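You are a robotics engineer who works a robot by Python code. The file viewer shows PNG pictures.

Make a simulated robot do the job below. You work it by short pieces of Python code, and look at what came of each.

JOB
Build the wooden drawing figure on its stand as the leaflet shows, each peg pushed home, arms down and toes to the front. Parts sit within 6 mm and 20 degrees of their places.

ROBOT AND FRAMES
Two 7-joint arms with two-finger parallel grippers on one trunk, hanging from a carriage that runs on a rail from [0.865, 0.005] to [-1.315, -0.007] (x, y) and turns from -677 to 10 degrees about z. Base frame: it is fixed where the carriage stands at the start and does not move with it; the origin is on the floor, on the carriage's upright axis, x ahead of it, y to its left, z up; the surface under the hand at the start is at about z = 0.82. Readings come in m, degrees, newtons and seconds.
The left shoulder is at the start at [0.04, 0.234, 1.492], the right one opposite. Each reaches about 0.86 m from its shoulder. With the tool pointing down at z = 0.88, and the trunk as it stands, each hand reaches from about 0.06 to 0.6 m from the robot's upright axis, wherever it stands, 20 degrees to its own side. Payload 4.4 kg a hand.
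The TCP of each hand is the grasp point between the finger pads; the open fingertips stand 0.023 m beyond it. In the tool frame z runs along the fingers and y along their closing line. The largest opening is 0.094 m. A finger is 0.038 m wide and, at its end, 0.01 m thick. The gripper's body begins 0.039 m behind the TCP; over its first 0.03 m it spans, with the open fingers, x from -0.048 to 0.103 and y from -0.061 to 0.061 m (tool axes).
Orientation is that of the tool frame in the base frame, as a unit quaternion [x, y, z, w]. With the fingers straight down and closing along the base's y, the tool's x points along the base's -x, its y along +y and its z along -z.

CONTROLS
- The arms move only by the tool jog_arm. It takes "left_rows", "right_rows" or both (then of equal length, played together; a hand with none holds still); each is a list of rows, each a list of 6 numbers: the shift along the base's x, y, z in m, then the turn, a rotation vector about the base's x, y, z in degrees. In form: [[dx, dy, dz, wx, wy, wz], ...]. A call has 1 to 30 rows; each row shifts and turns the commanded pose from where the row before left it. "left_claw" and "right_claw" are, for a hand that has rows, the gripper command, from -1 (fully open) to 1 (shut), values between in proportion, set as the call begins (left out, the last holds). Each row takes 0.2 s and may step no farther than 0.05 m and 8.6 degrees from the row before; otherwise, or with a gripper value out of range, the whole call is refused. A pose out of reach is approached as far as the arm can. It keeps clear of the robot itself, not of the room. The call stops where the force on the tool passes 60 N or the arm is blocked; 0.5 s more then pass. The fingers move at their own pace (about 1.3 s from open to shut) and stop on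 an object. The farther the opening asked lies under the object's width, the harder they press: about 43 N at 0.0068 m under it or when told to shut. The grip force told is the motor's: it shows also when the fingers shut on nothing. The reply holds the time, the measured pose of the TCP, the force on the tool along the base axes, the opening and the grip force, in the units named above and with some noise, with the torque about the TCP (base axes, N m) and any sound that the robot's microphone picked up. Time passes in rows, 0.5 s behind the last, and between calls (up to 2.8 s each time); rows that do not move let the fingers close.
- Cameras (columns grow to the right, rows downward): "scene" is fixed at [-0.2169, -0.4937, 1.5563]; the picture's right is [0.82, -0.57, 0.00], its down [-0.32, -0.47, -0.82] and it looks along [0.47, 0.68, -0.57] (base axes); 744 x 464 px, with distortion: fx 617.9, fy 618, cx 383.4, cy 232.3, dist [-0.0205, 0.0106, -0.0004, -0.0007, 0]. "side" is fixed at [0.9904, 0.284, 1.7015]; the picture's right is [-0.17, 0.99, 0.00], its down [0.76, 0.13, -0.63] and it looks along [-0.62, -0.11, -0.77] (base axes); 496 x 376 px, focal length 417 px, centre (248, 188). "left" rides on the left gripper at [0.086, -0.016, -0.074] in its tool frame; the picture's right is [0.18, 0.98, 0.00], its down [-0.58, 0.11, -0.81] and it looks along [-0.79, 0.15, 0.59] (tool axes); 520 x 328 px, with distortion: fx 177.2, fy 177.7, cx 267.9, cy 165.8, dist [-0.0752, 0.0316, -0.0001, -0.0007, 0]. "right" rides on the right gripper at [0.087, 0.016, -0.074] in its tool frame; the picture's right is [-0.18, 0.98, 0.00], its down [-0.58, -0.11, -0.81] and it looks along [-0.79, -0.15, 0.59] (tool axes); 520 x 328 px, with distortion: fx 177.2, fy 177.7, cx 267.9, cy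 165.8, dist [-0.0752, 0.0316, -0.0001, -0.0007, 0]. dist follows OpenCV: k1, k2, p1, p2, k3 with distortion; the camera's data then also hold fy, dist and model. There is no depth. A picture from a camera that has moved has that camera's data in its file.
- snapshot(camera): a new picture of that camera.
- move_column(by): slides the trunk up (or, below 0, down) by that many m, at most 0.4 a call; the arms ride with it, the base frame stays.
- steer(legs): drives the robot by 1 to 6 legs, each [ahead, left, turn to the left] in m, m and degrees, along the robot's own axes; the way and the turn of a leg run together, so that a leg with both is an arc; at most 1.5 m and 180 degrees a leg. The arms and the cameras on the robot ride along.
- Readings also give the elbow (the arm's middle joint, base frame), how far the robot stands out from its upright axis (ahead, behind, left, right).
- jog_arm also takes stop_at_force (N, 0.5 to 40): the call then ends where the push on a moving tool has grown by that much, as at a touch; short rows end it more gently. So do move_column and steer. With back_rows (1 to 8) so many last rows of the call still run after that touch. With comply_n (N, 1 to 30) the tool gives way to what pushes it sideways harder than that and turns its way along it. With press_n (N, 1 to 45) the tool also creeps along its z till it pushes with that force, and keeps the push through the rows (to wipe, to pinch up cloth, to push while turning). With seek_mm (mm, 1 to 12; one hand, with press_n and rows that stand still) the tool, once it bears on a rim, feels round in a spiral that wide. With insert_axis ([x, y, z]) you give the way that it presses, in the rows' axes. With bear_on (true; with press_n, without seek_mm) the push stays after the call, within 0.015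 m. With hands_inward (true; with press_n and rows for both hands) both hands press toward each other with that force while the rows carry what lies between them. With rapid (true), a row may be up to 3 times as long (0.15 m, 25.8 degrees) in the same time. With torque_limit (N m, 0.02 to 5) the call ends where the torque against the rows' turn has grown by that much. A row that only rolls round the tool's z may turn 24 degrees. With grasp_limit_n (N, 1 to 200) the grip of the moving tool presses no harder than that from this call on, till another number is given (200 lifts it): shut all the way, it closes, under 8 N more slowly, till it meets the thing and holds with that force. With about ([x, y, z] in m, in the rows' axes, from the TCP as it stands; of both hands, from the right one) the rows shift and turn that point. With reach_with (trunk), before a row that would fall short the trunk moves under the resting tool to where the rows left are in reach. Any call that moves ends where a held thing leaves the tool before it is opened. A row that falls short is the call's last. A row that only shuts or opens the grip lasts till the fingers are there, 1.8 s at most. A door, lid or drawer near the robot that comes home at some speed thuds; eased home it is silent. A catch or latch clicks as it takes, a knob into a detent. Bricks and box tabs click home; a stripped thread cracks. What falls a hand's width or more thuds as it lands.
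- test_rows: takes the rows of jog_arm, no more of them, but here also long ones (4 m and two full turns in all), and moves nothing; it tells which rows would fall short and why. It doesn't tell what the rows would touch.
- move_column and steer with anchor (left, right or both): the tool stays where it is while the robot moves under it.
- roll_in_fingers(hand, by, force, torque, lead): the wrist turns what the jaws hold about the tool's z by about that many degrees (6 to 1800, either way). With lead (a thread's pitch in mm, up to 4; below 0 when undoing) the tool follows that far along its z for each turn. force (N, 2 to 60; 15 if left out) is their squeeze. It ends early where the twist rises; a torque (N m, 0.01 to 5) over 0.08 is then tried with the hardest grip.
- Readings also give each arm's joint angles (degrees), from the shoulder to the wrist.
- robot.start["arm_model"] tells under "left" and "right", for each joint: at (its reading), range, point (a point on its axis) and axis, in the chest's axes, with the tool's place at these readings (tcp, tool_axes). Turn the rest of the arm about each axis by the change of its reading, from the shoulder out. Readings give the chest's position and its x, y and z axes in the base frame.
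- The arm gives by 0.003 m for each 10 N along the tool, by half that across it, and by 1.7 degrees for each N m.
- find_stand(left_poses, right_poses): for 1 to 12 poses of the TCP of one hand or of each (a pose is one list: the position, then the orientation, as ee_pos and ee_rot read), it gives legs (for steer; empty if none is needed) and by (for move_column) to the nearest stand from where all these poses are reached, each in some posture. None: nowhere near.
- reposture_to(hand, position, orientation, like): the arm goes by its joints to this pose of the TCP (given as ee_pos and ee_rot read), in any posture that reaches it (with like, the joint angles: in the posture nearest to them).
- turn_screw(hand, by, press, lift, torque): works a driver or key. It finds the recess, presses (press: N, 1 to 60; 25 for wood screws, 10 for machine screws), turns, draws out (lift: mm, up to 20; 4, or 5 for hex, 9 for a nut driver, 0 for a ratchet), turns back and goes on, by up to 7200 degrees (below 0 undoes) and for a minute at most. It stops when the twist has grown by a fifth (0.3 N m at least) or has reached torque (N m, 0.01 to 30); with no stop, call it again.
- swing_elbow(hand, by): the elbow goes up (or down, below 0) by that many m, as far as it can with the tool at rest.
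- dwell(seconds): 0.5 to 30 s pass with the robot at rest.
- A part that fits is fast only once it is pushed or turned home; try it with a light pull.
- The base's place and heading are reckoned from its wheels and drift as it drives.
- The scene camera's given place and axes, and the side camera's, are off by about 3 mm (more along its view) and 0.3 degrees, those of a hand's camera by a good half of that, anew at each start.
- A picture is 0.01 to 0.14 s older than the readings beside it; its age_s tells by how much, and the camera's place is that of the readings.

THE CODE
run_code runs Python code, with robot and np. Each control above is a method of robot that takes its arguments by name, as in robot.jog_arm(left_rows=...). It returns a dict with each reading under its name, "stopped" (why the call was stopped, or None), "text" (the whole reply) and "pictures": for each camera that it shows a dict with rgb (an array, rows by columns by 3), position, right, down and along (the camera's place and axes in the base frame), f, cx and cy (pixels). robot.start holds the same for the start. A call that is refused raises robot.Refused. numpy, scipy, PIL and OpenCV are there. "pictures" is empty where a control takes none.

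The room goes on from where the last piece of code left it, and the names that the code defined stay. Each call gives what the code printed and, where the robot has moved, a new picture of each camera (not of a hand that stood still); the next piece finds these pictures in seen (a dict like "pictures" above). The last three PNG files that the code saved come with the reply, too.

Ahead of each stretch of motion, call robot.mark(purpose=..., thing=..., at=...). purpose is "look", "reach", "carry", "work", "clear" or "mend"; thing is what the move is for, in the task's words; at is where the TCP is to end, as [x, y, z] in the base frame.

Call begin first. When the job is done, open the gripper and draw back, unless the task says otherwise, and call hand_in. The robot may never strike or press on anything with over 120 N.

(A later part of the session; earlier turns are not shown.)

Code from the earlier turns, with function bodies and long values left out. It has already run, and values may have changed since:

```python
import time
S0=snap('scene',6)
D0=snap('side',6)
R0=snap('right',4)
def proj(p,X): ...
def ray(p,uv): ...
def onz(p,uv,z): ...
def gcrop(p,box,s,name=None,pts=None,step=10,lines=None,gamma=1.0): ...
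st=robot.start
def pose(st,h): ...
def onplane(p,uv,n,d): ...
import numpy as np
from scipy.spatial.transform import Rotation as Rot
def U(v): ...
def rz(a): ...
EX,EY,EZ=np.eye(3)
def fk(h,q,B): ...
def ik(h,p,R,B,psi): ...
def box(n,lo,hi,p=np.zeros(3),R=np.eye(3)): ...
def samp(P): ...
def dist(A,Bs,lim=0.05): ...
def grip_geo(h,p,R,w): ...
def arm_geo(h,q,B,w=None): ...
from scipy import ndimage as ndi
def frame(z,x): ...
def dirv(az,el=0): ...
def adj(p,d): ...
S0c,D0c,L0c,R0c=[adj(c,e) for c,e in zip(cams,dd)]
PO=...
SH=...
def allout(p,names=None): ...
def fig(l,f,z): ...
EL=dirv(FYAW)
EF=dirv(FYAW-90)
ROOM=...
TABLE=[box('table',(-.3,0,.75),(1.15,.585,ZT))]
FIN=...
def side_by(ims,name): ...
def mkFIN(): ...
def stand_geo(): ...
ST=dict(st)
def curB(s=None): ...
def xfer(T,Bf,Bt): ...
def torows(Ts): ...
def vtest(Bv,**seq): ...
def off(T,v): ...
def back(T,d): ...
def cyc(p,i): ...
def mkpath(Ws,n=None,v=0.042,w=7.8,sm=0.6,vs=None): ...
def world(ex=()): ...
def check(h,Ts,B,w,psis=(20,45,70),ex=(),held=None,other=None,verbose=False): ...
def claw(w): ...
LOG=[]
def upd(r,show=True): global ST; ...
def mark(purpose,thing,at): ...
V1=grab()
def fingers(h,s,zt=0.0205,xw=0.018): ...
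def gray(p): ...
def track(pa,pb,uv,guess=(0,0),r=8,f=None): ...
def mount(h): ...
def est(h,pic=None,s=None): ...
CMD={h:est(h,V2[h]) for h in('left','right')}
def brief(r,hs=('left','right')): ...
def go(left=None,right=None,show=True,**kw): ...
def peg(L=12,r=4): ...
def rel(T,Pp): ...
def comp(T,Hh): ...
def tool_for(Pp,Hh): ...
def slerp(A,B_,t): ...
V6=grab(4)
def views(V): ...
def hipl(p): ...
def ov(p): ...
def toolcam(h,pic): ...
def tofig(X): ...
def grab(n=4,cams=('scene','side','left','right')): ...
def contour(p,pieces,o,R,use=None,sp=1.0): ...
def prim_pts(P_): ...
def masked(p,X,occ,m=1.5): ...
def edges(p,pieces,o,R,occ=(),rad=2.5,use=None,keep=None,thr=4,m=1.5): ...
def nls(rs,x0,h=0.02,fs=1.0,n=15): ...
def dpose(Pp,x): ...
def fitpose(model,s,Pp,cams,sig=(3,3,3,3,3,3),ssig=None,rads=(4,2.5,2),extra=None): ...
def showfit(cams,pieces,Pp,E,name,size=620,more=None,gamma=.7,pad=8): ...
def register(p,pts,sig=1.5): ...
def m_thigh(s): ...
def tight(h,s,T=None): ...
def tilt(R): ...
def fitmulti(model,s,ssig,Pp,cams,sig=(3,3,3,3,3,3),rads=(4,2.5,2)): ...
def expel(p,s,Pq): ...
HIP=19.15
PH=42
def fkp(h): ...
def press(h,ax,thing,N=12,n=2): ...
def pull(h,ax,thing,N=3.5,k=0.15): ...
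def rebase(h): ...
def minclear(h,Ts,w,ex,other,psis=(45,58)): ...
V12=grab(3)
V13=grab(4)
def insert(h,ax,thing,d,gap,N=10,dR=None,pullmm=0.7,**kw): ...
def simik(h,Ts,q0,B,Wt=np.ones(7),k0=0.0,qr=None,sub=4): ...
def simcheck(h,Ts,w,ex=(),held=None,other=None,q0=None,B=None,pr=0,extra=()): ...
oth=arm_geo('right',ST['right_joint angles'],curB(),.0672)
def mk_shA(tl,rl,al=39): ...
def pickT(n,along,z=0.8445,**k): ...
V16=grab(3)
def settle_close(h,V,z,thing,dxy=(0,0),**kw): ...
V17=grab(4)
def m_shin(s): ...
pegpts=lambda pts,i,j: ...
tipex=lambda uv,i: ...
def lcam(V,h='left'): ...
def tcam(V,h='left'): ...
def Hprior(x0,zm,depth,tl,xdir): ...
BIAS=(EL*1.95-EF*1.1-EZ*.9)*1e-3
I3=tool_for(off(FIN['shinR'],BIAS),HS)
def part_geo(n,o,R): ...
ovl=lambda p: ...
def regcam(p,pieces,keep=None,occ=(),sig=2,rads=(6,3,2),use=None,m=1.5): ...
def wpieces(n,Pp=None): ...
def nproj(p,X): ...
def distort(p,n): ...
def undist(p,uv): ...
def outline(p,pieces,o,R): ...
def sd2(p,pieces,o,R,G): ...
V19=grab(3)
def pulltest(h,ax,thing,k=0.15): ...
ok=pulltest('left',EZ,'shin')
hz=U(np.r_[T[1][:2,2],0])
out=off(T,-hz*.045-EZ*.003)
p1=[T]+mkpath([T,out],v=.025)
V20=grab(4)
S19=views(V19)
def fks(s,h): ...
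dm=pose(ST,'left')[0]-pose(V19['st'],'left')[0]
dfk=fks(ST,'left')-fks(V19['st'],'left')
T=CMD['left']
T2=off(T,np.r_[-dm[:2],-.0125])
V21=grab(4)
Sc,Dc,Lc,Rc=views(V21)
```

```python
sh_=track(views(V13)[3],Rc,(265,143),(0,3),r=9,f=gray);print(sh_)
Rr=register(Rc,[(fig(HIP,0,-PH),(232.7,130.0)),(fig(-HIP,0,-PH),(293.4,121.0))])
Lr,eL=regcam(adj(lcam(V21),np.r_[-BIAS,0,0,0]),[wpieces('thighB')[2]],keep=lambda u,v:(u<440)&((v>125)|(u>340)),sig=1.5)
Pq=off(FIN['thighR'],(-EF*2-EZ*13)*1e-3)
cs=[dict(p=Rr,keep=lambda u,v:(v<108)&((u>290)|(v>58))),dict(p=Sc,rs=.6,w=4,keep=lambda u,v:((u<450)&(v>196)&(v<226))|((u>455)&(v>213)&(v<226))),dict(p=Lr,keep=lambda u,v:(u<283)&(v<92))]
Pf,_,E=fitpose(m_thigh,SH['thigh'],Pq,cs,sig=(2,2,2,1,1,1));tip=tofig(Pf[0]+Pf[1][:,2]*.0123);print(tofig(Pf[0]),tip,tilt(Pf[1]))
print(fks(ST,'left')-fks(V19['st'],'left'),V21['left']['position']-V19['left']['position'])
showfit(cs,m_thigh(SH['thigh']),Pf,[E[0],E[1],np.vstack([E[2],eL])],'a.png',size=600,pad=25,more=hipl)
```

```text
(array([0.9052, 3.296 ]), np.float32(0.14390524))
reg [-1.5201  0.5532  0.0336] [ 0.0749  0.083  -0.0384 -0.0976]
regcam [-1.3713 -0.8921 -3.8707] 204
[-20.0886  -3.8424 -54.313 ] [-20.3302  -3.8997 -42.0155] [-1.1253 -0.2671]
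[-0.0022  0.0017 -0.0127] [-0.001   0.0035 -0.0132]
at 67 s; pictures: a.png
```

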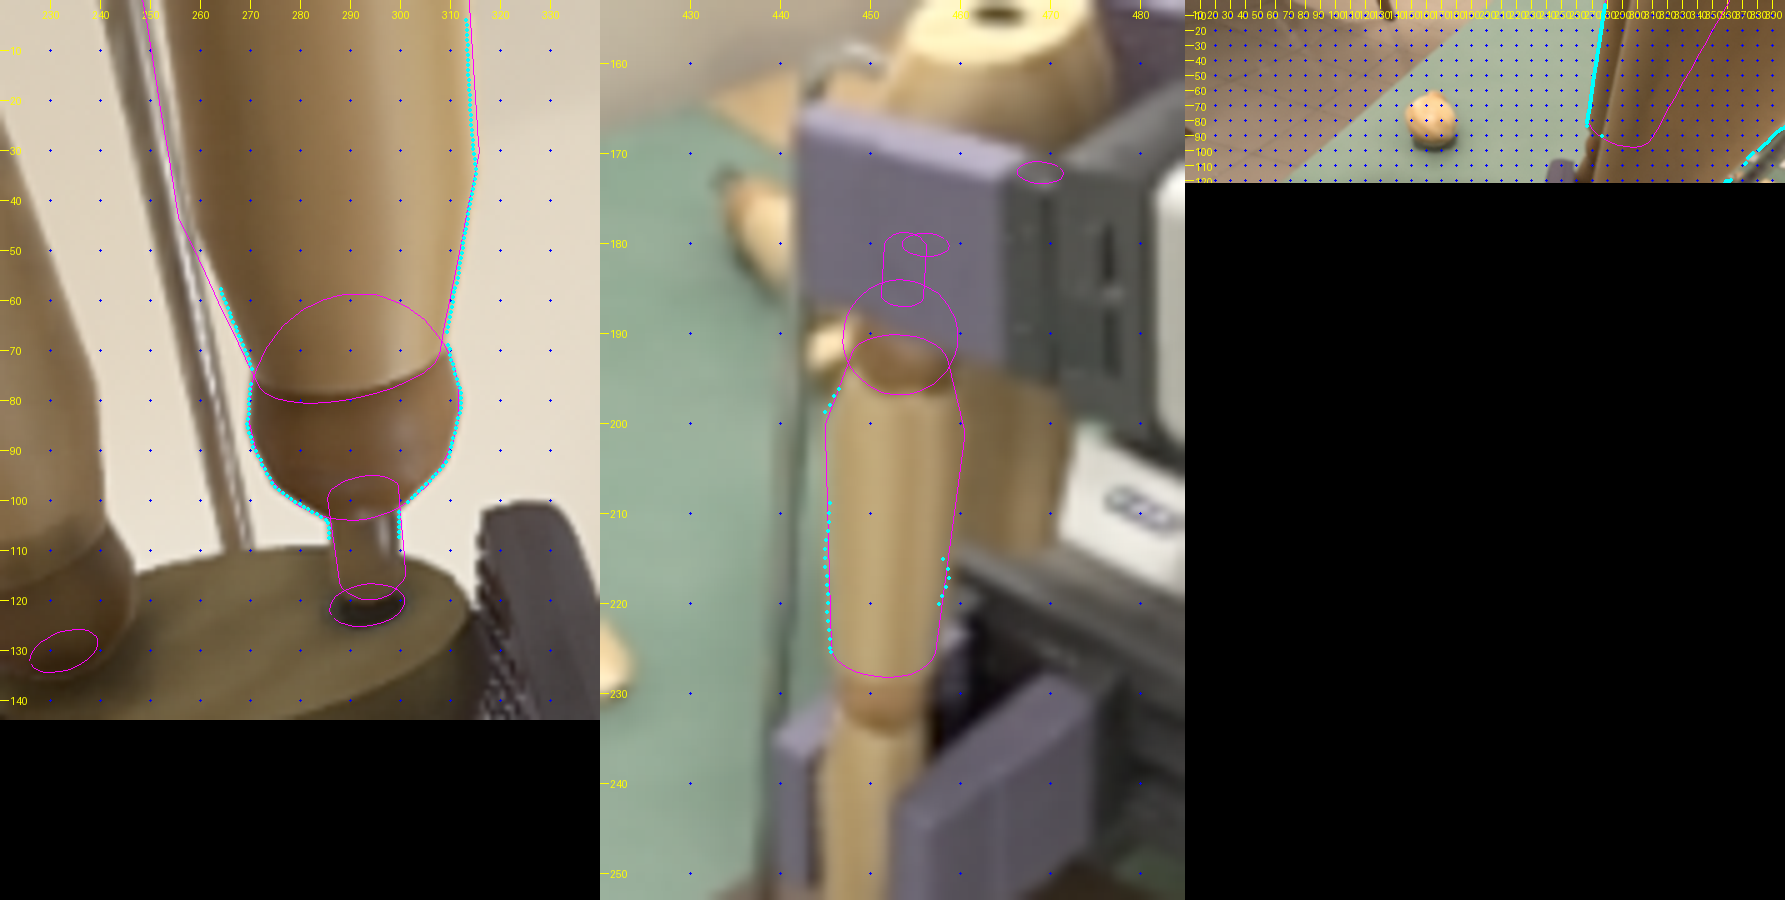

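```python
def insert(h,ax,thing,d,gap,N=9,T1=None,purpose='work',**kw):
    T=CMD[h];T1=(T[0]+d,T[1]) if T1 is None else T1
    zs=[min(1.5,gap-2.5) if gap>2 else -.5]+list(np.arange(min(gap+1,4),gap+9,2.5));zs+=list(np.arange(zs[-1]+1.5,gap+12+5,1.0))
    p=[T]+[off(T1,ax*z*1e-3) for z in zs]
    a=fkp(h);mark(purpose,thing,T1[0]+ax*(gap+12)*1e-3)
    r=go(**{h:p},stop_at_force=N,**kw);rebase(h)
    print('travel %.1f expected %.1f, force along %.1f'%((fkp(h)-a)@ax*1e3,gap+12.3,np.array(ST[h+'_contact_force'])@ax));return r
r=insert('left',EZ,'thigh with shin',(EL*.9+EF*3.2)*1e-3,0.4,purpose='mend')
V22=grab(4);Sc,Dc,Lc,Rc=views(V22)
side_by([gcrop(S19[0],(435,195,475,275),9,gamma=.7),gcrop(Sc,(435,195,475,275),9,gamma=.7),gcrop(S19[3],(255,60,325,150),7,gamma=.6),gcrop(Rc,(255,60,325,150),7,gamma=.6)],'a.png')
print(track(S19[3],Rc,(292,105),r=14,f=gray),track(S19[3],Rc,(225,115),r=14,f=gray),track(S19[0],Sc,(455,258),r=9,f=gray))
```

```text
t 69.7 stopped: stopped in row 12 (left hand): the force on the tool changed by as much as was asked; the commanded pose now lies on the row's line, as far along as the tool got
  left [0.4325, 0.2093, 0.9068] cmd [0.4325 0.2093 0.9068] dR [ 0.  0. -0.] F [0.3, 2.8, -1.0] T [-0.01, -0.04, -0.02] w 0.0195 42.7 
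      q [-18.0, 16.5, -44.7, 49.2, 56.6, -95.3, 22.9] E [0.5195, 0.3224, 1.2351] psi 47.0
  right [0.437, 0.2023, 1.0463] cmd [0.4363 0.2002 1.0493] dR [ 0.  -0.1 -0.1] F [0.6, -5.3, 23.9] T [0.21, 0.04, 0.02] w 0.0672 42.8 
      q [-34.5, -0.6, -55.8, 70.6, 90.5, -40.2, -137.5] E [0.4155, -0.2029, 1.2715] psi 50.9
  right_still pressing with: 25 | left joints allow a turn about the tool's z of: [200.0, -160.0] | stands out: [0.257, 0.239, 0.401, 0.303] | chest position: [0.5749, 0.0026, 1.589] | heard: snap | stopped in row 12 (left hand): the force on the tool changed by as much as was asked; the commanded pose now lies on the row's line, as far along as the tool got
travel 12.6 expected 12.7, force along -1.0
(array([0.0661, 0.1287]), np.float32(0.05715818)) (array([-0.0272,  0.0475]), np.float32(0.055458136)) (array([-0.4607, -0.0204]), np.float32(0.12808703))
at 70 s; pictures: scene, left, side, a.png
```

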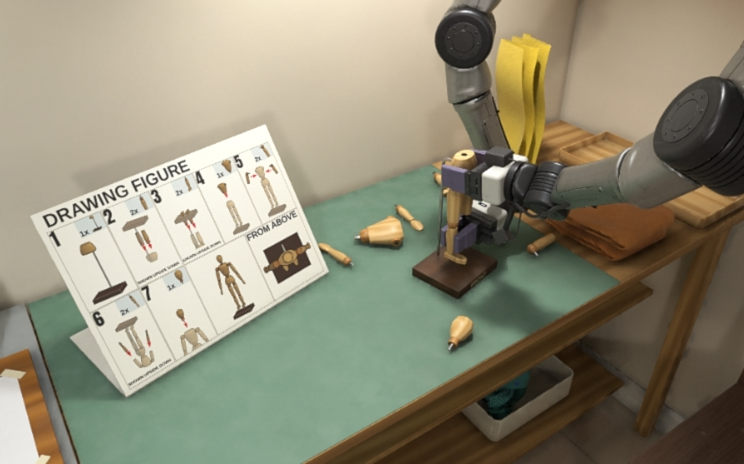

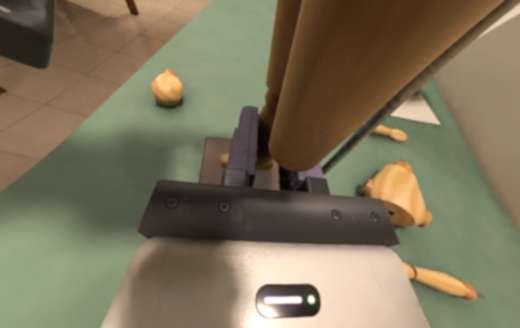

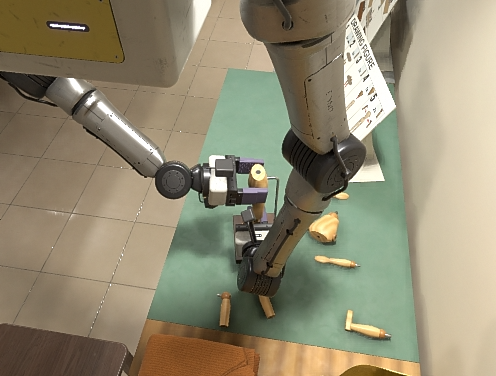

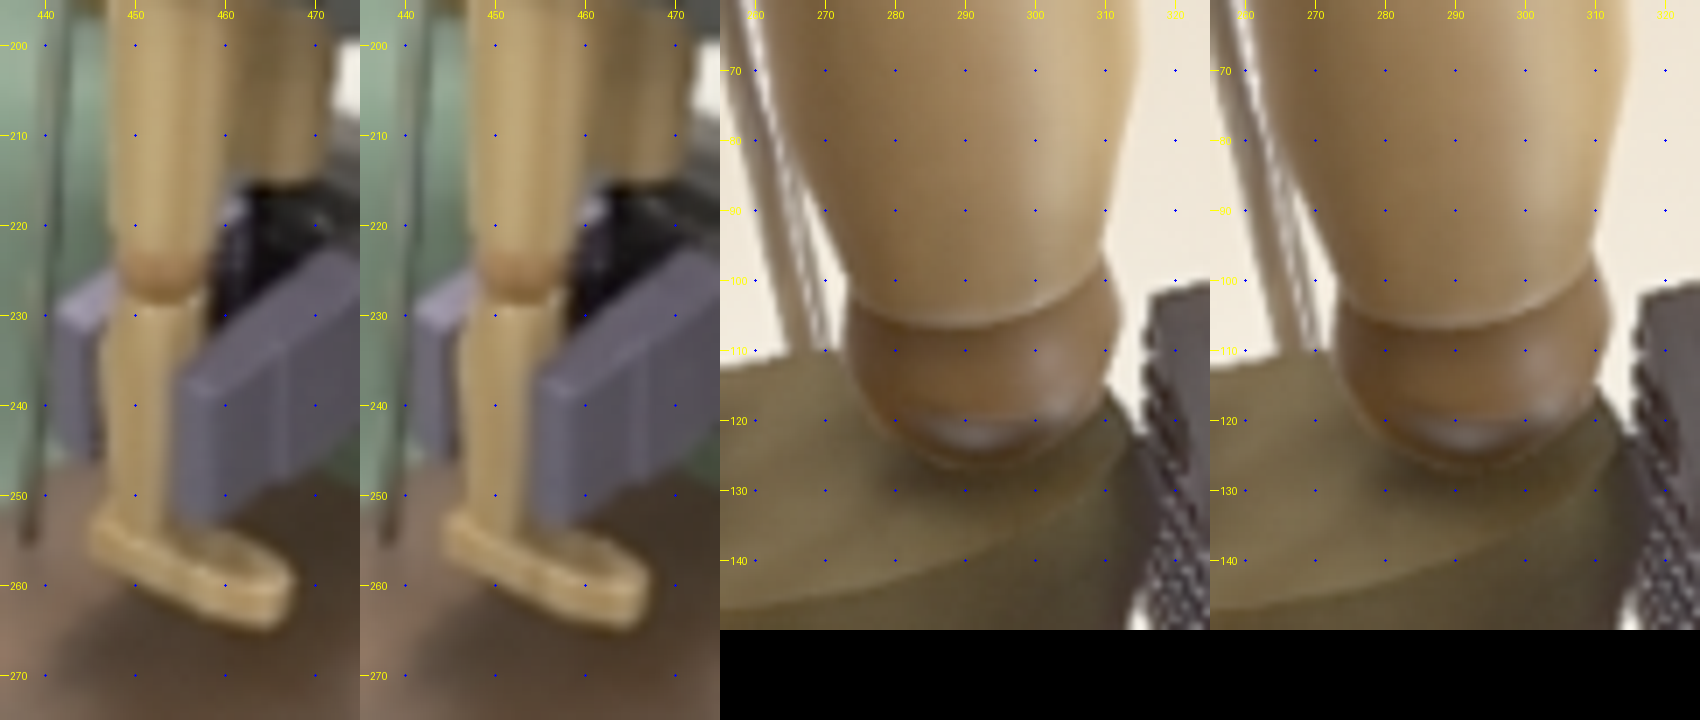

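```python
def pulltest(h,ax,thing,N=2.5,stp=.25,n=10):
    T=CMD[h];a=fkp(h);mark('work',thing+' (light pull)',T[0]);t0=ST['time_s']
    r=go(**{h:[off(T,-ax*stp*i*1e-3) for i in range(n+1)]},stop_at_force=N,show=False);rebase(h)
    print('pull:',r['stopped'],'| F',ST[h+'_contact_force'],'moved %.1f'%((fkp(h)-a)@ax*1e3),'dt',ST['time_s']-t0,[l for l in r['text'].split('\n') if 'heard' in l])
    return bool(r['stopped']) and 'heard' not in r['text']
ok=pulltest('left',EZ,'shin');IN3=dict(ST)
T=CMD['left'];hz=U(np.r_[T[1][:2,2],0]);out=off(T,-hz*.045-EZ*.003)
p1=[T]+mkpath([T,out],v=.025)
if ok:
    mark('clear','shin',out[0]);r=go(left=p1,left_claw=claw(.031))
    V23=grab(4);CMD['left']=est('left',V23['left']);T=CMD['left']
    o,R=PO['shinB'];z=dirv(np.degrees(np.arctan2(R[1,2],R[0,2])),5.3);c=o-R[:,2]*.035;c[2]=.8305;PO['shinB']=(c+z*.033,frame(z,R[:,0]))
    Pk=pickT('shinB',39,z=0.847,tilt=-2)
    pa=mkpath([T,(np.array([.525,.26,.905]),slerp(T[1],Pk[1],.12)),(np.array([.575,.385,.895]),slerp(T[1],Pk[1],.65)),off(Pk,[0,0,.022]),Pk],vs=[.035,.042,.03,.014],sm=.7)
    qs,m=simcheck('left',pa,.042,['shinB'],other=oth);print([dist(grip_geo('left',*T_,.042),part_geo('shinB',*PO['shinB'])) for T_ in pa[-6:]]);print(dist(grip_geo('left',*Pk,.042),ROOM))
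```

```text
pull: stopped in row 3 (left hand): the force on the tool changed by as much as was asked; the commanded pose now lies on the row's line, as far along as the tool got | F [0.3, 2.1, -1.7] moved 0.1 dt 1.0999999999999943 []
t 72.6 stopped: None
  left [0.4753, 0.2155, 0.9064] cmd [0.4766 0.2171 0.904 ] dR [ 0.  -0.1  0.1] F [-0.3, -0.1, -0.7] T [-0.04, 0.01, -0.01] w 0.0305 0.0 
      q [-14.3, 16.7, -43.8, 48.8, 57.3, -99.1, 22.8] E [0.5445, 0.323, 1.2301] psi 46.3
  right [0.437, 0.2024, 1.0463] cmd [0.4363 0.2002 1.0493] dR [ 0.  -0.1 -0.1] F [-0.2, -4.0, 24.2] T [0.19, 0.07, 0.07] w 0.0672 43.1 
      q [-34.5, -0.7, -55.8, 70.6, 90.5, -40.2, -137.5] E [0.4155, -0.2029, 1.2715] psi 50.8
  right_still pressing with: 25 | left joints allow a turn about the tool's z of: [190.0, -160.0] | stands out: [0.257, 0.238, 0.402, 0.303] | chest position: [0.5749, 0.0025, 1.5888]
left n 21 step 0.028 7.5 err 0.0023 maxdq 9 minmargin 15 min|q6| 12 qend [ -8  51 -72  63  34 -12 -52] psi 78 
    grip (-0.0005, 'cam', 'wall', 20) arm (-0.0007, 'elbow', 'wall', 18) part (9,) other (0.0385, 'cam', 'rail', 0)
[(0.016, 'tip', 'shinB'), (0.0114, 'tip', 'shinB'), (0.0117, 'tip', 'shinB'), (0.0099, 'tip', 'shinB'), (0.0083, 'tip', 'shinB'), (0.0083, 'tip', 'shinB')]
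(-0.0005, 'cam', 'wall')
at 73 s; pictures: scene, left, side
```

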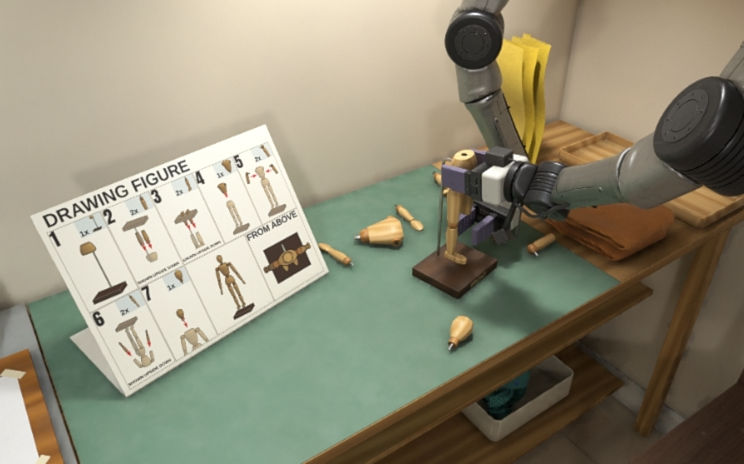

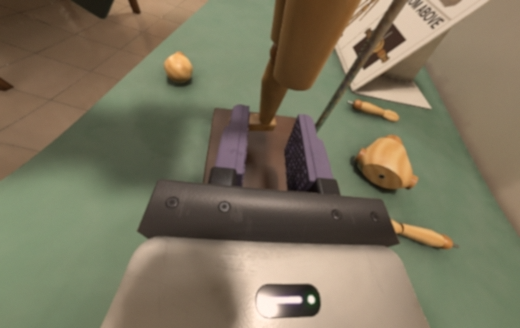

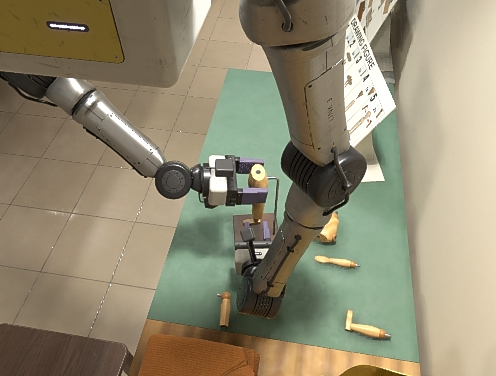

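```python
def stretch(p,box,s):
    x0,y0,x1,y1=box;g_=ndi.gaussian_filter(p['rgb'].mean(2),.8);c=g_[y0:y1,x0:x1];lo,hi=np.percentile(c,[8,97]);I=np.clip((g_-lo)/(hi-lo),0,1)*255
    return gcrop(np.dstack([I]*3),box,s,step=20)
side_by([stretch(views(V12)[0],(530,0,620,150),5),stretch(R0,(400,140,520,328),4),stretch(V1['left'],(370,140,520,328),4)],'a.png')
side_by([stretch(S0,(0,270,70,340),8),stretch(D0,(370,0,440,376),2.5),stretch(V1['right'],(0,40,160,240),4)],'b.png')
```

```text
at 73 s; pictures: a.png, b.png
```

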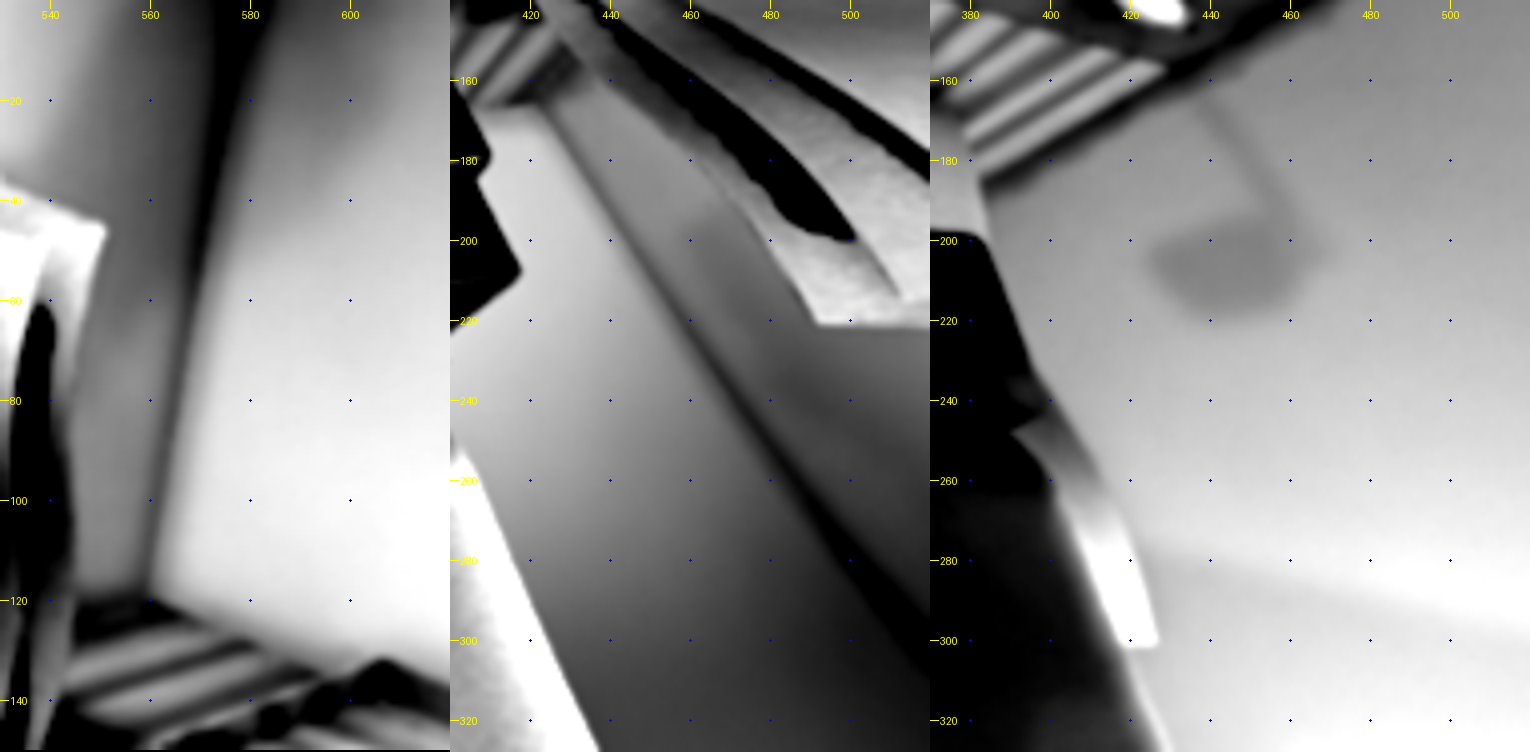

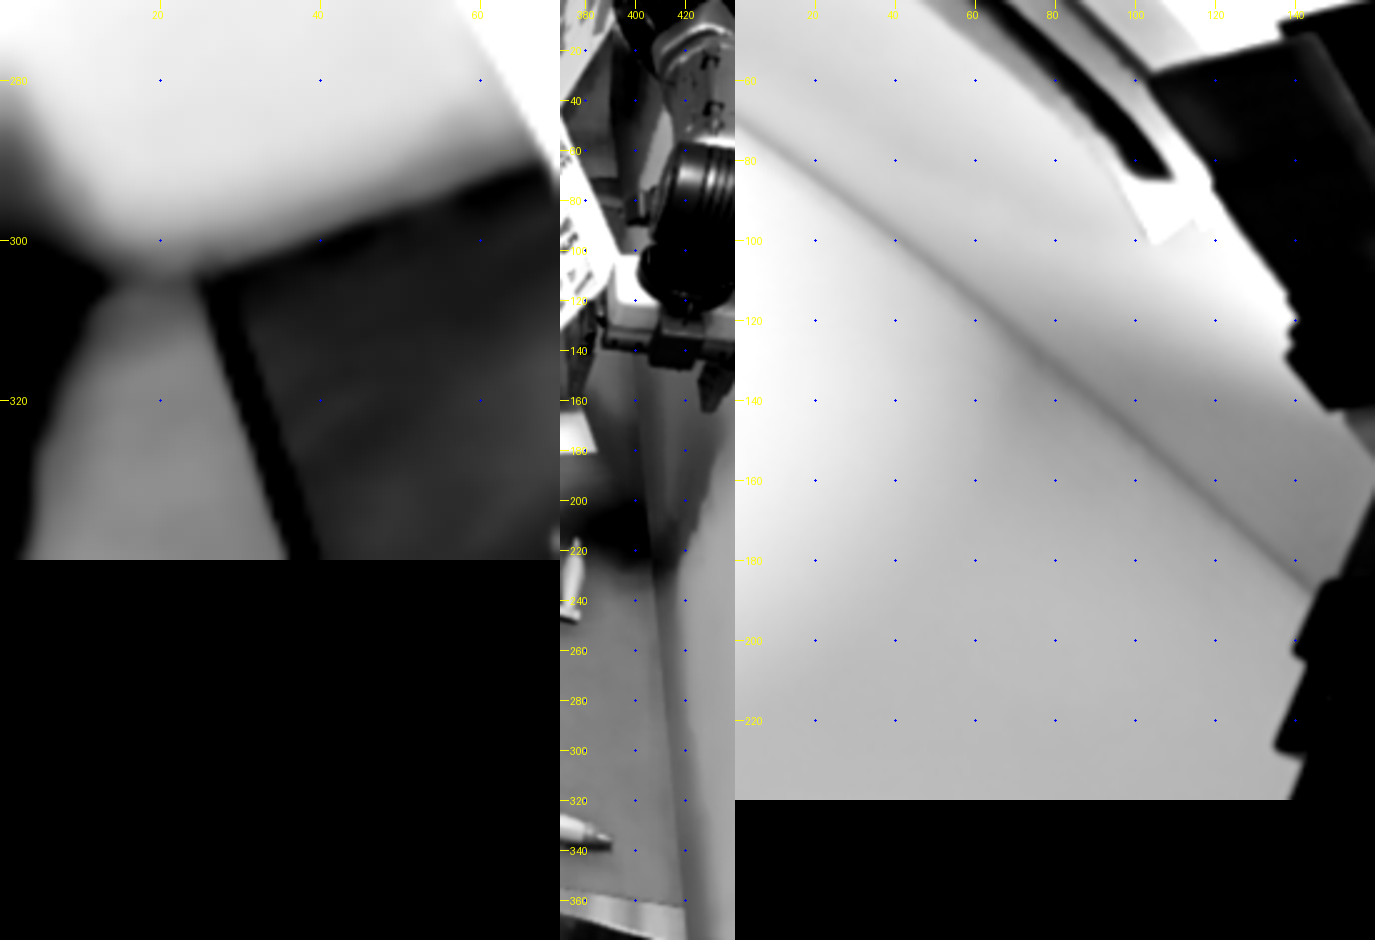

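```python
A=[];b=[]
for p_,uvs in[(S0c,[(559.7,110),(568,60)]),(R0c,[(440,192),(480,250)]),(V1['right'],[(40,100),(120,165)])]:
    for uv in uvs:
        v=ray(p_,uv);n=U([-v[1],v[0]]);A.append(n);b.append(n@p_['position'][:2]);print(np.degrees(np.arctan2(v[1],v[0])),[round(onplane(p_,uv,[0,1,0],y)[0],3) for y in(.59,.61,.63)])
print(np.linalg.lstsq(np.array(A),np.array(b),rcond=None)[0])
print('table corner',onz(S0c,(559,120),.82),onz(R0c,(422,165),.82),onz(V1['left'],(383,188),.82),'mat',onz(D0c,(419.5,362.5),.8205),onz(S0c,(26,305),.8205))
side_by([gcrop(V1['right'],(400,20,520,220),4,step=20),gcrop(V6['right'],(400,100,520,300),4,step=20),stretch(V6['right'],(0,120,160,328),4)],'a.png')
```

```text
38.4247919779161 [np.float64(1.148), np.float64(1.174), np.float64(1.199)]
38.431849835899584 [np.float64(1.148), np.float64(1.173), np.float64(1.198)]
37.96354530798145 [np.float64(1.145), np.float64(1.171), np.float64(1.197)]
37.92076482452391 [np.float64(1.146), np.float64(1.172), np.float64(1.198)]
47.47665542809775 [np.float64(1.157), np.float64(1.175), np.float64(1.193)]
47.92828442686841 [np.float64(1.146), np.float64(1.164), np.float64(1.182)]
[1.1612 0.601 ]
table corner [1.1439 0.583  0.82  ] [1.1448 0.5874 0.82  ] [0.8483 0.5977 0.82  ] mat [0.6713 0.583  0.8205] [-0.2689  0.5741  0.8205]
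at 73 s; pictures: a.png
```

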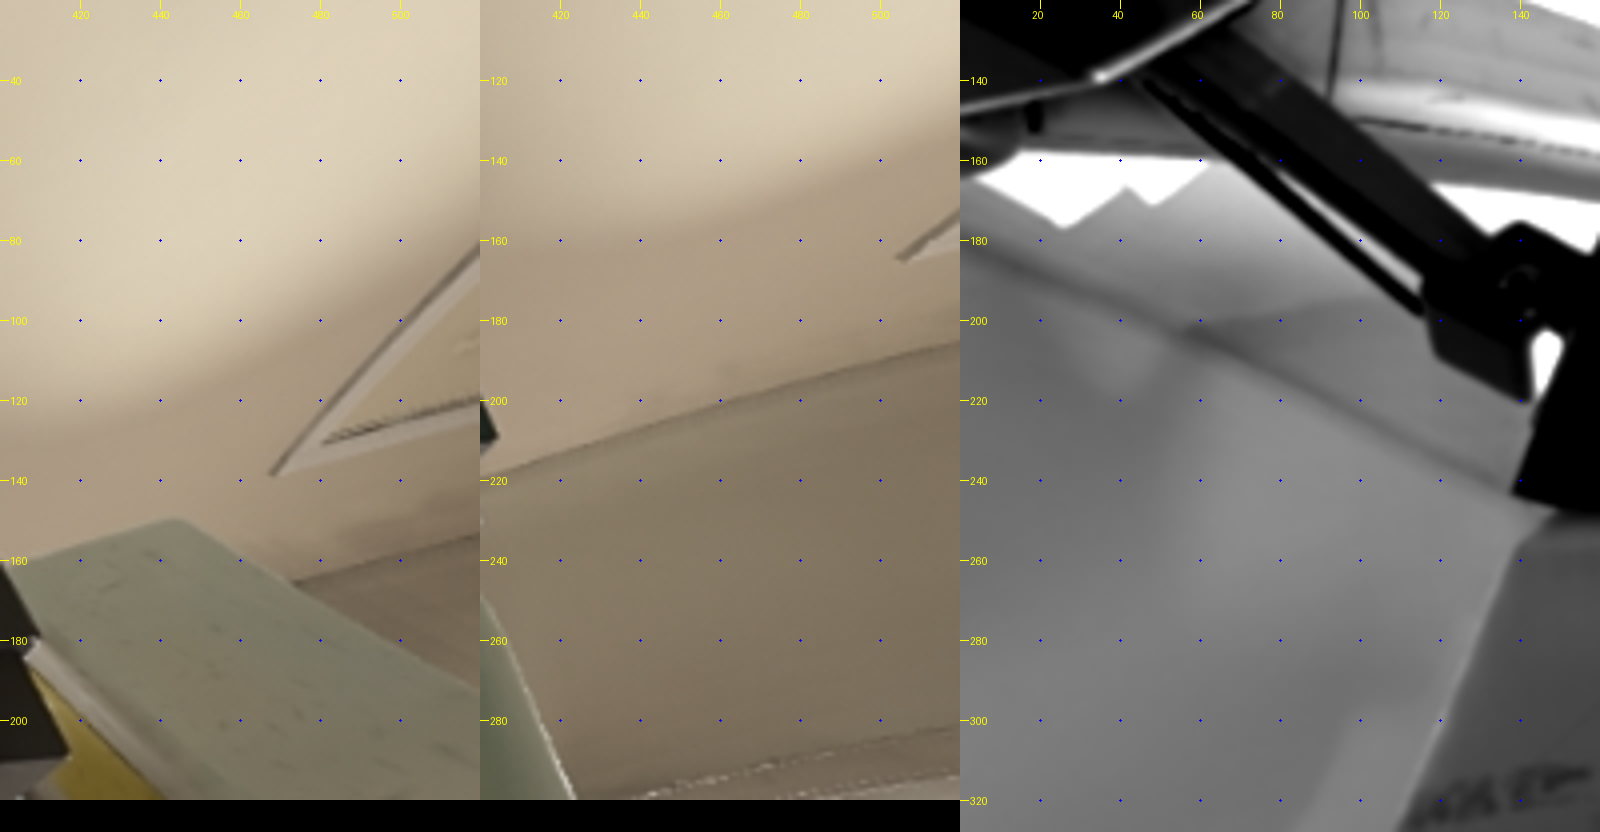

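```python
A=[];b=[]
for s_ in [st]+LOG:
    B_=curB(s_);f=fk('left',s_['left_joint angles'],B_);a=f['R3'][:,1];ext=s_['stands out'][2]+B_[1]
    if f['E'][1]>f['W'][1]+.01: A.append([abs(a[1]),np.sqrt(1-a[1]**2)]);b.append(ext-f['E'][1])
A=np.array(A);b=np.array(b);print(np.unique(np.round(np.c_[A,b],3),axis=0));print(np.linalg.lstsq(A,b,rcond=None)[0])
for s_ in LOG[-30:]:
    B_=curB(s_);G=arm_geo('left',s_['left_joint angles'],B_,.04);X=samp([a for a in G if a[1]=='cam'][0])[0]
    if s_['stands out'][1]>.3: print('cam extent model',B_[0]-X[:,0].min(),'real',s_['stands out'][1],'tcp',B_[0]-s_['left_ee_pos'][0])
```

```text
[[0.567 0.824 0.084]
 [0.568 0.823 0.084]
 [0.568 0.823 0.085]
 [0.577 0.817 0.085]
 [0.591 0.807 0.084]
 [0.592 0.806 0.076]
 [0.595 0.803 0.085]
 [0.628 0.778 0.085]
 [0.629 0.778 0.084]
 [0.632 0.775 0.084]
 [0.64  0.768 0.084]
 [0.641 0.768 0.083]
 [0.645 0.764 0.083]
 [0.646 0.763 0.084]
 [0.664 0.748 0.081]
 [0.665 0.746 0.082]
 [0.669 0.744 0.075]
 [0.67  0.743 0.074]
 [0.683 0.731 0.081]
 [0.684 0.729 0.081]
 [0.684 0.729 0.082]
 [0.685 0.728 0.079]
 [0.685 0.729 0.082]
 [0.688 0.726 0.08 ]
 [0.694 0.72  0.081]
 [0.859 0.512 0.101]]
[0.0754 0.045 ]
cam extent model 0.31511684373528864 real 0.317 tcp 0.19999999999999996
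cam extent model 0.31413762913206833 real 0.316 tcp 0.1987
at 73 s; pictures: none, as the robot has not moved
```

```python
ROOM[0]=box('wall',(-2,.594,0),(2,1,3))
Pk=pickT('shinB',44,z=0.847);T=CMD['left']
def swing_twist(A,B_,fs,ft):
    a,b=A[:,2],B_[:,2];ax=np.cross(a,b);ang=np.arctan2(np.linalg.norm(ax),a@b);Sw=lambda f:Rot.from_rotvec(U(ax)*ang*f).as_matrix()
    M=(Sw(1)@A).T@B_;tw=np.arctan2(M[1,0],M[0,0]);return Sw(fs)@A@rz(tw*ft)
for f1,f2 in(((.12,.12),(.65,.65)),((.05,.3),(.5,.95)),((.05,.4),(.35,1.0))):
    pa=mkpath([T,(np.array([.525,.235,.915]),swing_twist(T[1],Pk[1],*f1)),(np.array([.55,.345,.91]),swing_twist(T[1],Pk[1],*f2)),off(Pk,[0,-.012,.022]),Pk],vs=[.035,.042,.03,.014],sm=.7)
    qs,m=simcheck('left',pa,.042,['shinB'],other=oth);print([dist(grip_geo('left',*T_,.042),part_geo('shinB',*PO['shinB']))[0] for T_ in pa[-6:]])
qg=ik('left',*off(Pk,[0,-.012,.03]),curB(),45)[0];q0=np.array(ST['left_joint angles'])
def jointcheck(h,q0,q1,w,ex=(),held=None,other=(),n=14,B=None):
    B=B or curB();out=[]
    for s in np.linspace(0,1,n):
        q=q0+(q1-q0)*s;G=arm_geo(h,q,B,w);f=fk(h,q,B)
        if held: G=G+part_geo(held[0],*comp((f['p'],f['R']),held[1]))
        out.append(dist(G,world(ex)+TABLE+list(other),.1))
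    return out
print(qg,jointcheck('left',q0,qg,.04,other=oth))
```

```text
left n 22 step 0.022 7.5 err 0.0023 maxdq 6 minmargin 16 min|q6| 18 qend [-15  49 -58  65  32 -18 -60] psi 68 
    grip (0.0104, 'cam', 'wall', 22) arm (0.0065, 'elbow', 'wall', 18) part (9,) other (0.0385, 'cam', 'rail', 0)
[0.0214, 0.0157, 0.0137, 0.0059, 0.0055, 0.0068]
left n 24 step 0.026 7.6 err 0.0023 maxdq 8 minmargin 15 min|q6| 21 qend [-21  46 -45  65  38 -21 -73] psi 58 
    grip (0.0104, 'cam', 'wall', 24) arm (0.0119, 'elbow', 'wall', 20) part (9,) other (0.0385, 'cam', 'rail', 0)
[0.021, 0.0163, 0.0138, 0.0061, 0.0055, 0.0068]
left n 26 step 0.020 7.6 err 0.0023 maxdq 8 minmargin 15 min|q6| 22 qend [-23  44 -40  65  39 -22 -79] psi 54 
    grip (0.0104, 'cam', 'wall', 26) arm (0.0018, 'wrist', 'yellow', 13) part (9,) other (0.0385, 'cam', 'rail', 0)
[0.0161, 0.0145, 0.0138, 0.0061, 0.0055, 0.0068]
[-32.1261  42.9013 -26.3957  75.4743  33.8926 -30.1384 -80.849 ] [(0.0223, 'tip', 'rod'), (0.0187, 'tip', 'rod'), (0.0125, 'tip', 'plate'), (0.0046, 'tip', 'plate'), (0.0025, 'tip', 'table'), (-0.0062, 'tip', 'table'), (-0.0118, 'tip', 'table'), (-0.0142, 'tip', 'table'), (-0.0134, 'tip', 'table'), (-0.0094, 'tip', 'table'), (-0.0025, 'tip', 'table'), (-0.0043, 'tip', 'shinB'), (0.0023, 'tip', 'shinB'), (0.0186, 'tip', 'shinB')]
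at 73 s; pictures: none, as the robot has not moved
```

```python
import io,contextlib
def quiet(f,*a,**k):
    with contextlib.redirect_stdout(io.StringIO()): return f(*a,**k)
def optpath(mk,x0,sd,ev,iters=40,seed=0):
    rng=np.random.default_rng(seed);x=np.array(x0,float);best=ev(mk(x))
    for i in range(iters):
        y=x+rng.normal(size=len(x))*sd*(rng.random(len(x))<.5);s=ev(mk(y))
        if s>best:x,best=y,s
    print('opt',np.round(x,3),best);return x
mk=lambda x: mkpath([T,(x[:3],swing_twist(T[1],Pk[1],*x[3:5])),(x[5:8],swing_twist(T[1],Pk[1],*x[8:10])),(Pk[0]+[0,-.012,.021],swing_twist(T[1],Pk[1],min(x[10],1),1)),Pk],vs=[.035,.042,.03,.014],sm=.7)
def ev(p_):
    qs,m=quiet(simcheck,'left',p_,.042,['shinB'],other=oth);Wd=world()+TABLE
    a=min(dist(arm_geo('left',q,curB()),Wd)[0] for q in qs);g_=min(dist(grip_geo('left',*T_,.042),Wd)[0] for T_ in p_[:-4])
    return min(a,g_+.006,.025)-0.0008*len(p_)
t=time.time();x=optpath(mk,[.52,.235,.915,.05,.33,.54,.34,.91,.47,1,.95],np.array([.01,.01,.006,.04,.08,.015,.015,.008,.08,.06,.04]),ev,60);print(time.time()-t)
pa=mk(x);XB_=x;qs,m=simcheck('left',pa,.042,['shinB'],other=oth);print([dist(grip_geo('left',*T_,.042),part_geo('shinB',*PO['shinB']))[0] for T_ in pa[-8:]])
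print(robot.test_rows(left_rows=torows(pa))['text'])
```

```text
opt [0.52  0.22  0.914 0.07  0.207 0.492 0.361 0.922 0.331 0.934 0.845] -0.0030000000000000027
13.35825514793396
left n 23 step 0.030 7.8 err 0.0023 maxdq 8 minmargin 16 min|q6| 23 qend [-24  44 -38  65  39 -23 -81] psi 52 
    grip (0.0104, 'cam', 'wall', 23) arm (0.0162, 'elbow', 'wall', 19) part (9,) other (0.0385, 'cam', 'rail', 0)
[0.05, 0.0445, 0.0216, 0.0111, 0.0049, 0.0076, 0.0054, 0.0068]
every row is in reach
at 73 s; pictures: scene, side
```

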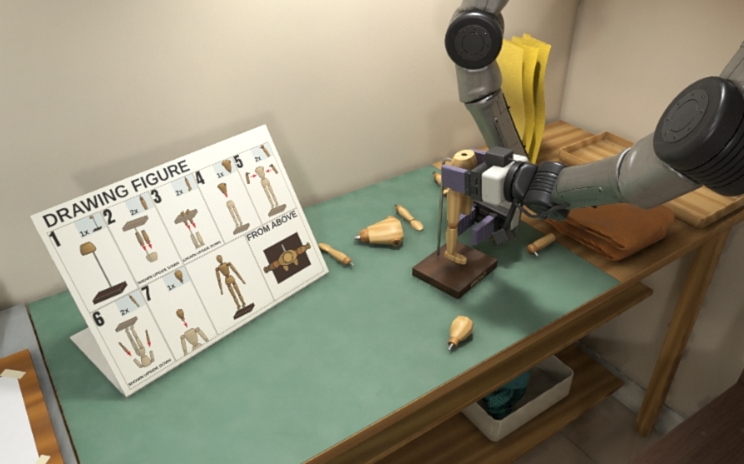

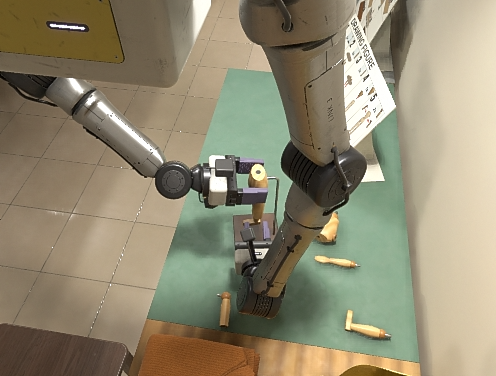

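```python
x=XB_
pa=mkpath([T,(x[:3],swing_twist(T[1],Pk[1],*x[3:5])),(x[5:8],swing_twist(T[1],Pk[1],*x[8:10])),(Pk[0]+[0,-.006,.025],swing_twist(T[1],Pk[1],.86,1)),Pk],vs=[.035,.042,.03,.012],sm=.7)
qs,m=simcheck('left',pa,.044,['shinB'],other=oth);ds=[dist(grip_geo('left',*T_,.044),part_geo('shinB',*PO['shinB']))[0] for T_ in pa[-8:]];print(ds)
assert m>.009 and min(ds)>.006
mark('reach','second shin',Pk[0]);r=go(left=pa,left_claw=claw(.044))
V24=grab(3);Sc,Dc,Lc,Rc=views(V24)
side_by([gcrop(V16['left'],(190,30,350,200),5,gamma=.7),gcrop(Lc,(190,30,350,200),5,lines=allout(lcam(V24),['shinB']),gamma=.7)],'a.png')
```

```text
left n 24 step 0.029 7.6 err 0.0023 maxdq 8 minmargin 16 min|q6| 23 qend [-24  44 -38  65  39 -23 -81] psi 52 
    grip (0.0104, 'cam', 'wall', 24) arm (0.0124, 'elbow', 'wall', 20) part (9,) other (0.0385, 'cam', 'rail', 0)
[0.05, 0.0297, 0.0197, 0.0092, 0.008, 0.0096, 0.0064, 0.0068]
t 78.0 stopped: None
  left [0.6257, 0.4699, 0.8458] cmd [0.6261 0.47   0.847 ] dR [-0.2  0.  -0.2] F [1.1, 0.2, -0.6] T [-0.03, 0.02, 0.0] w 0.0434 0.0 
      q [-23.2, 43.5, -39.0, 64.3, 39.8, -22.5, -80.8] E [0.5233, 0.4827, 1.3174] psi 52.6
  right [0.4382, 0.2021, 1.0454] cmd [0.4363 0.2002 1.0493] dR [ 0.  -0.1  0.1] F [0.8, -3.3, 24.3] T [0.2, 0.07, -0.02] w 0.0672 42.9 
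      q [-34.5, -0.8, -55.8, 70.4, 90.7, -40.3, -137.7] E [0.4184, -0.202, 1.2719] psi 50.8
  right_still pressing with: 25 | left joints allow a turn about the tool's z of: [240.0, -360.0] | stands out: [0.257, 0.238, 0.584, 0.303] | chest position: [0.5748, 0.0024, 1.5888]
at 78 s; pictures: scene, left, side, a.png
```

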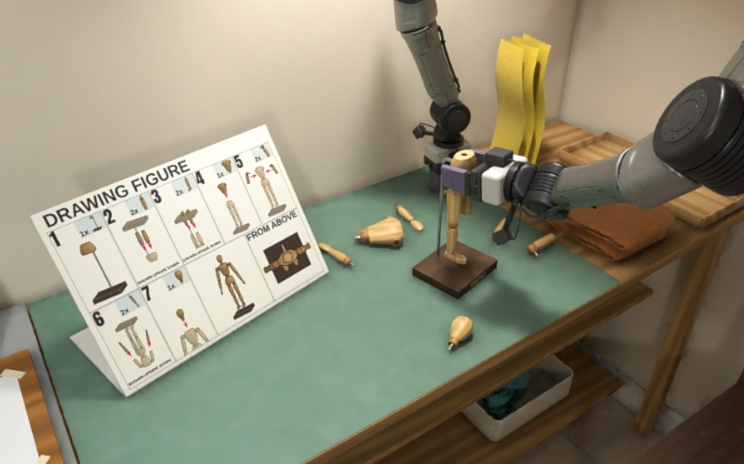

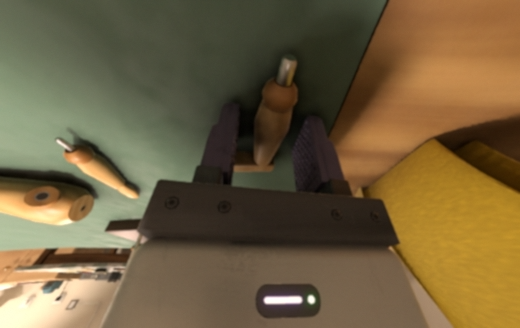

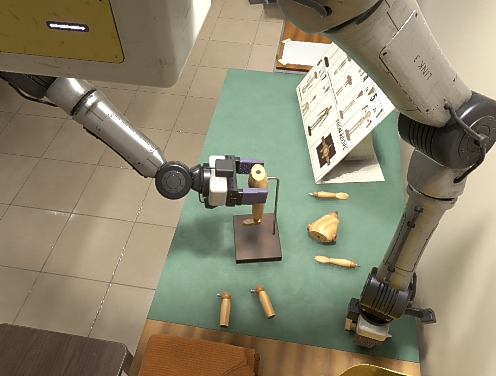

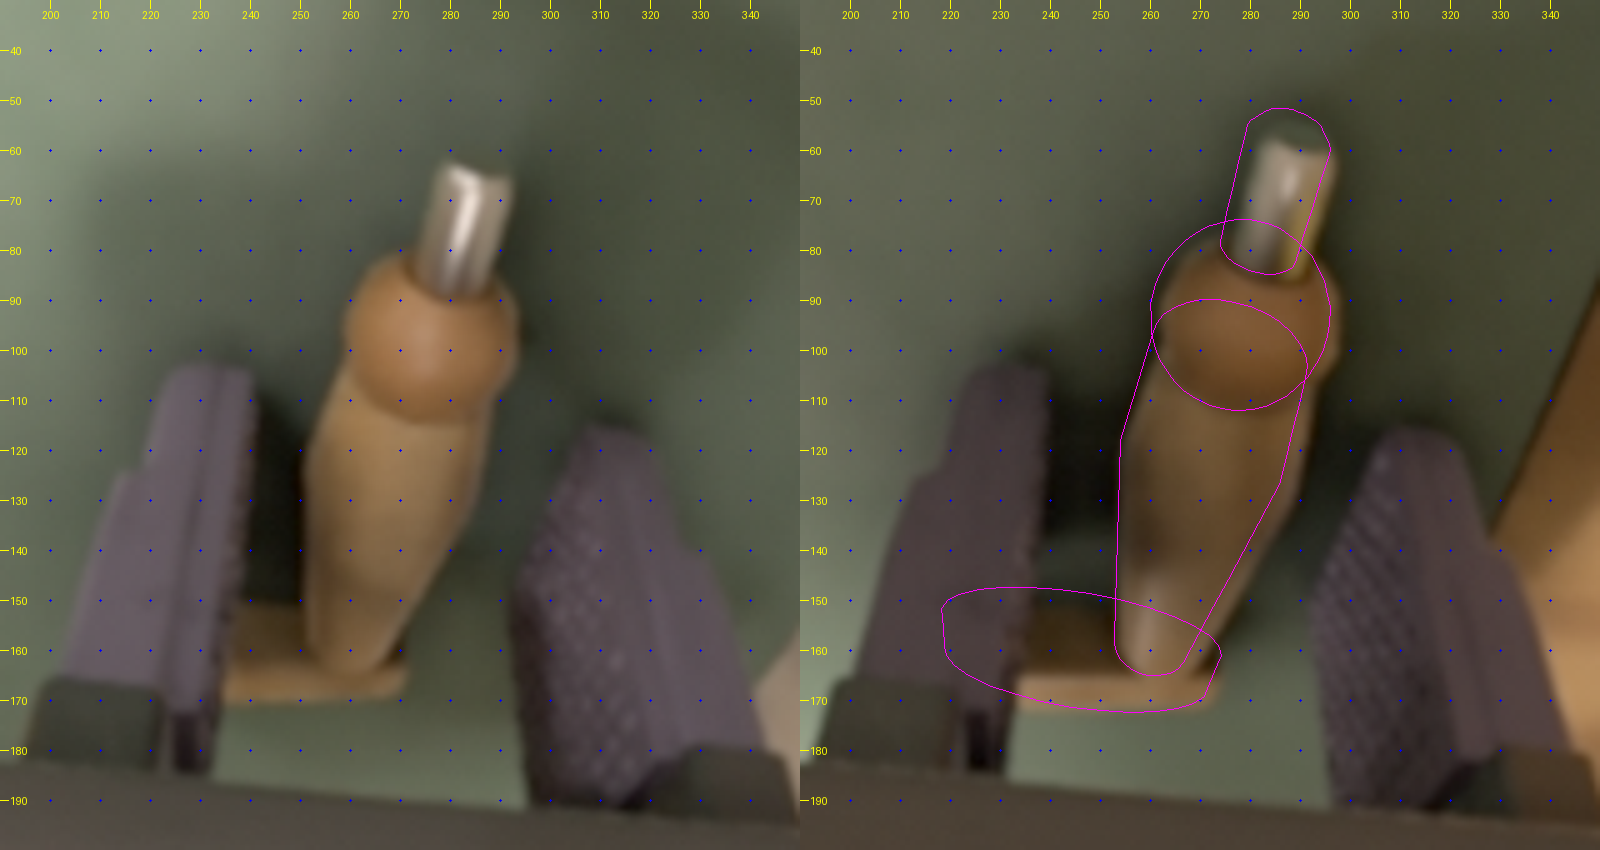

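```python
r=settle_close('left',V24,0.8445,'second shin')
V25=grab(4)
c2=[dict(p=tcam(V25),rs=1.5,use=[1,2,3],keep=lambda u,v:((v<112)&(v>66))|((v>164)&(u>262))|(u<226))]
HS2,s2,E=fitpose(m_shin,SH['shin'],Hprior(43,29,13.8,5.3,-EY),c2,sig=(3,3,.05,2,.05,4));print(HS2)
c3=[dict(c2[0],p=tcam(V17))];HS1,_,E3=fitpose(m_shin,SH['shin'],Hprior(41,29,14.4,7.3,-EY),c3,sig=(3,3,.05,2,.05,4));print(HS1)
showfit(c2,m_shin(s2),HS2,E,'b.png')
print('root at 1st shin insertion',tofig(comp((np.array([.4326,.2085,.9075]),I3[1]),HS1)[0]))
```

```text
now [0.6265 0.4698 0.8458] [0.6268 0.4691 0.8451]
t 79.0 stopped: None
  left [0.6257, 0.4699, 0.846] cmd [0.6265 0.4698 0.8445] dR [-0.1  0.1 -0.2] F [-0.4, -0.5, -0.3] T [0.0, -0.02, 0.03] w 0.0197 42.3 
      q [-22.9, 43.3, -39.2, 63.8, 40.0, -22.4, -81.0] E [0.5215, 0.4813, 1.3155] psi 52.6
  right [0.4382, 0.2021, 1.0454] cmd [0.4363 0.2002 1.0493] dR [ 0.  -0.1  0.1] F [0.4, -4.4, 24.6] T [0.16, 0.06, 0.02] w 0.0672 43.0 
      q [-34.5, -0.8, -55.8, 70.3, 90.7, -40.3, -137.7] E [0.4184, -0.202, 1.2719] psi 50.8
  right_still pressing with: 25 | left joints allow a turn about the tool's z of: [240.0, -360.0] | stands out: [0.257, 0.238, 0.584, 0.303] | chest position: [0.5749, 0.0024, 1.5888]
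(array([0.0412, 0.0013, 0.0111]), array([[-0.0013, -0.0921,  0.9957],
       [-0.9988,  0.0498,  0.0033],
       [-0.0499, -0.9945, -0.092 ]]))
(array([0.0403, 0.0018, 0.0107]), array([[ 0.0102, -0.1271,  0.9918],
       [-0.9945,  0.1023,  0.0234],
       [-0.1045, -0.9866, -0.1254]]))
root at 1st shin insertion [ -18.6235   -2.7252 -126.0713]
at 79 s; pictures: scene, left, side, b.png
```

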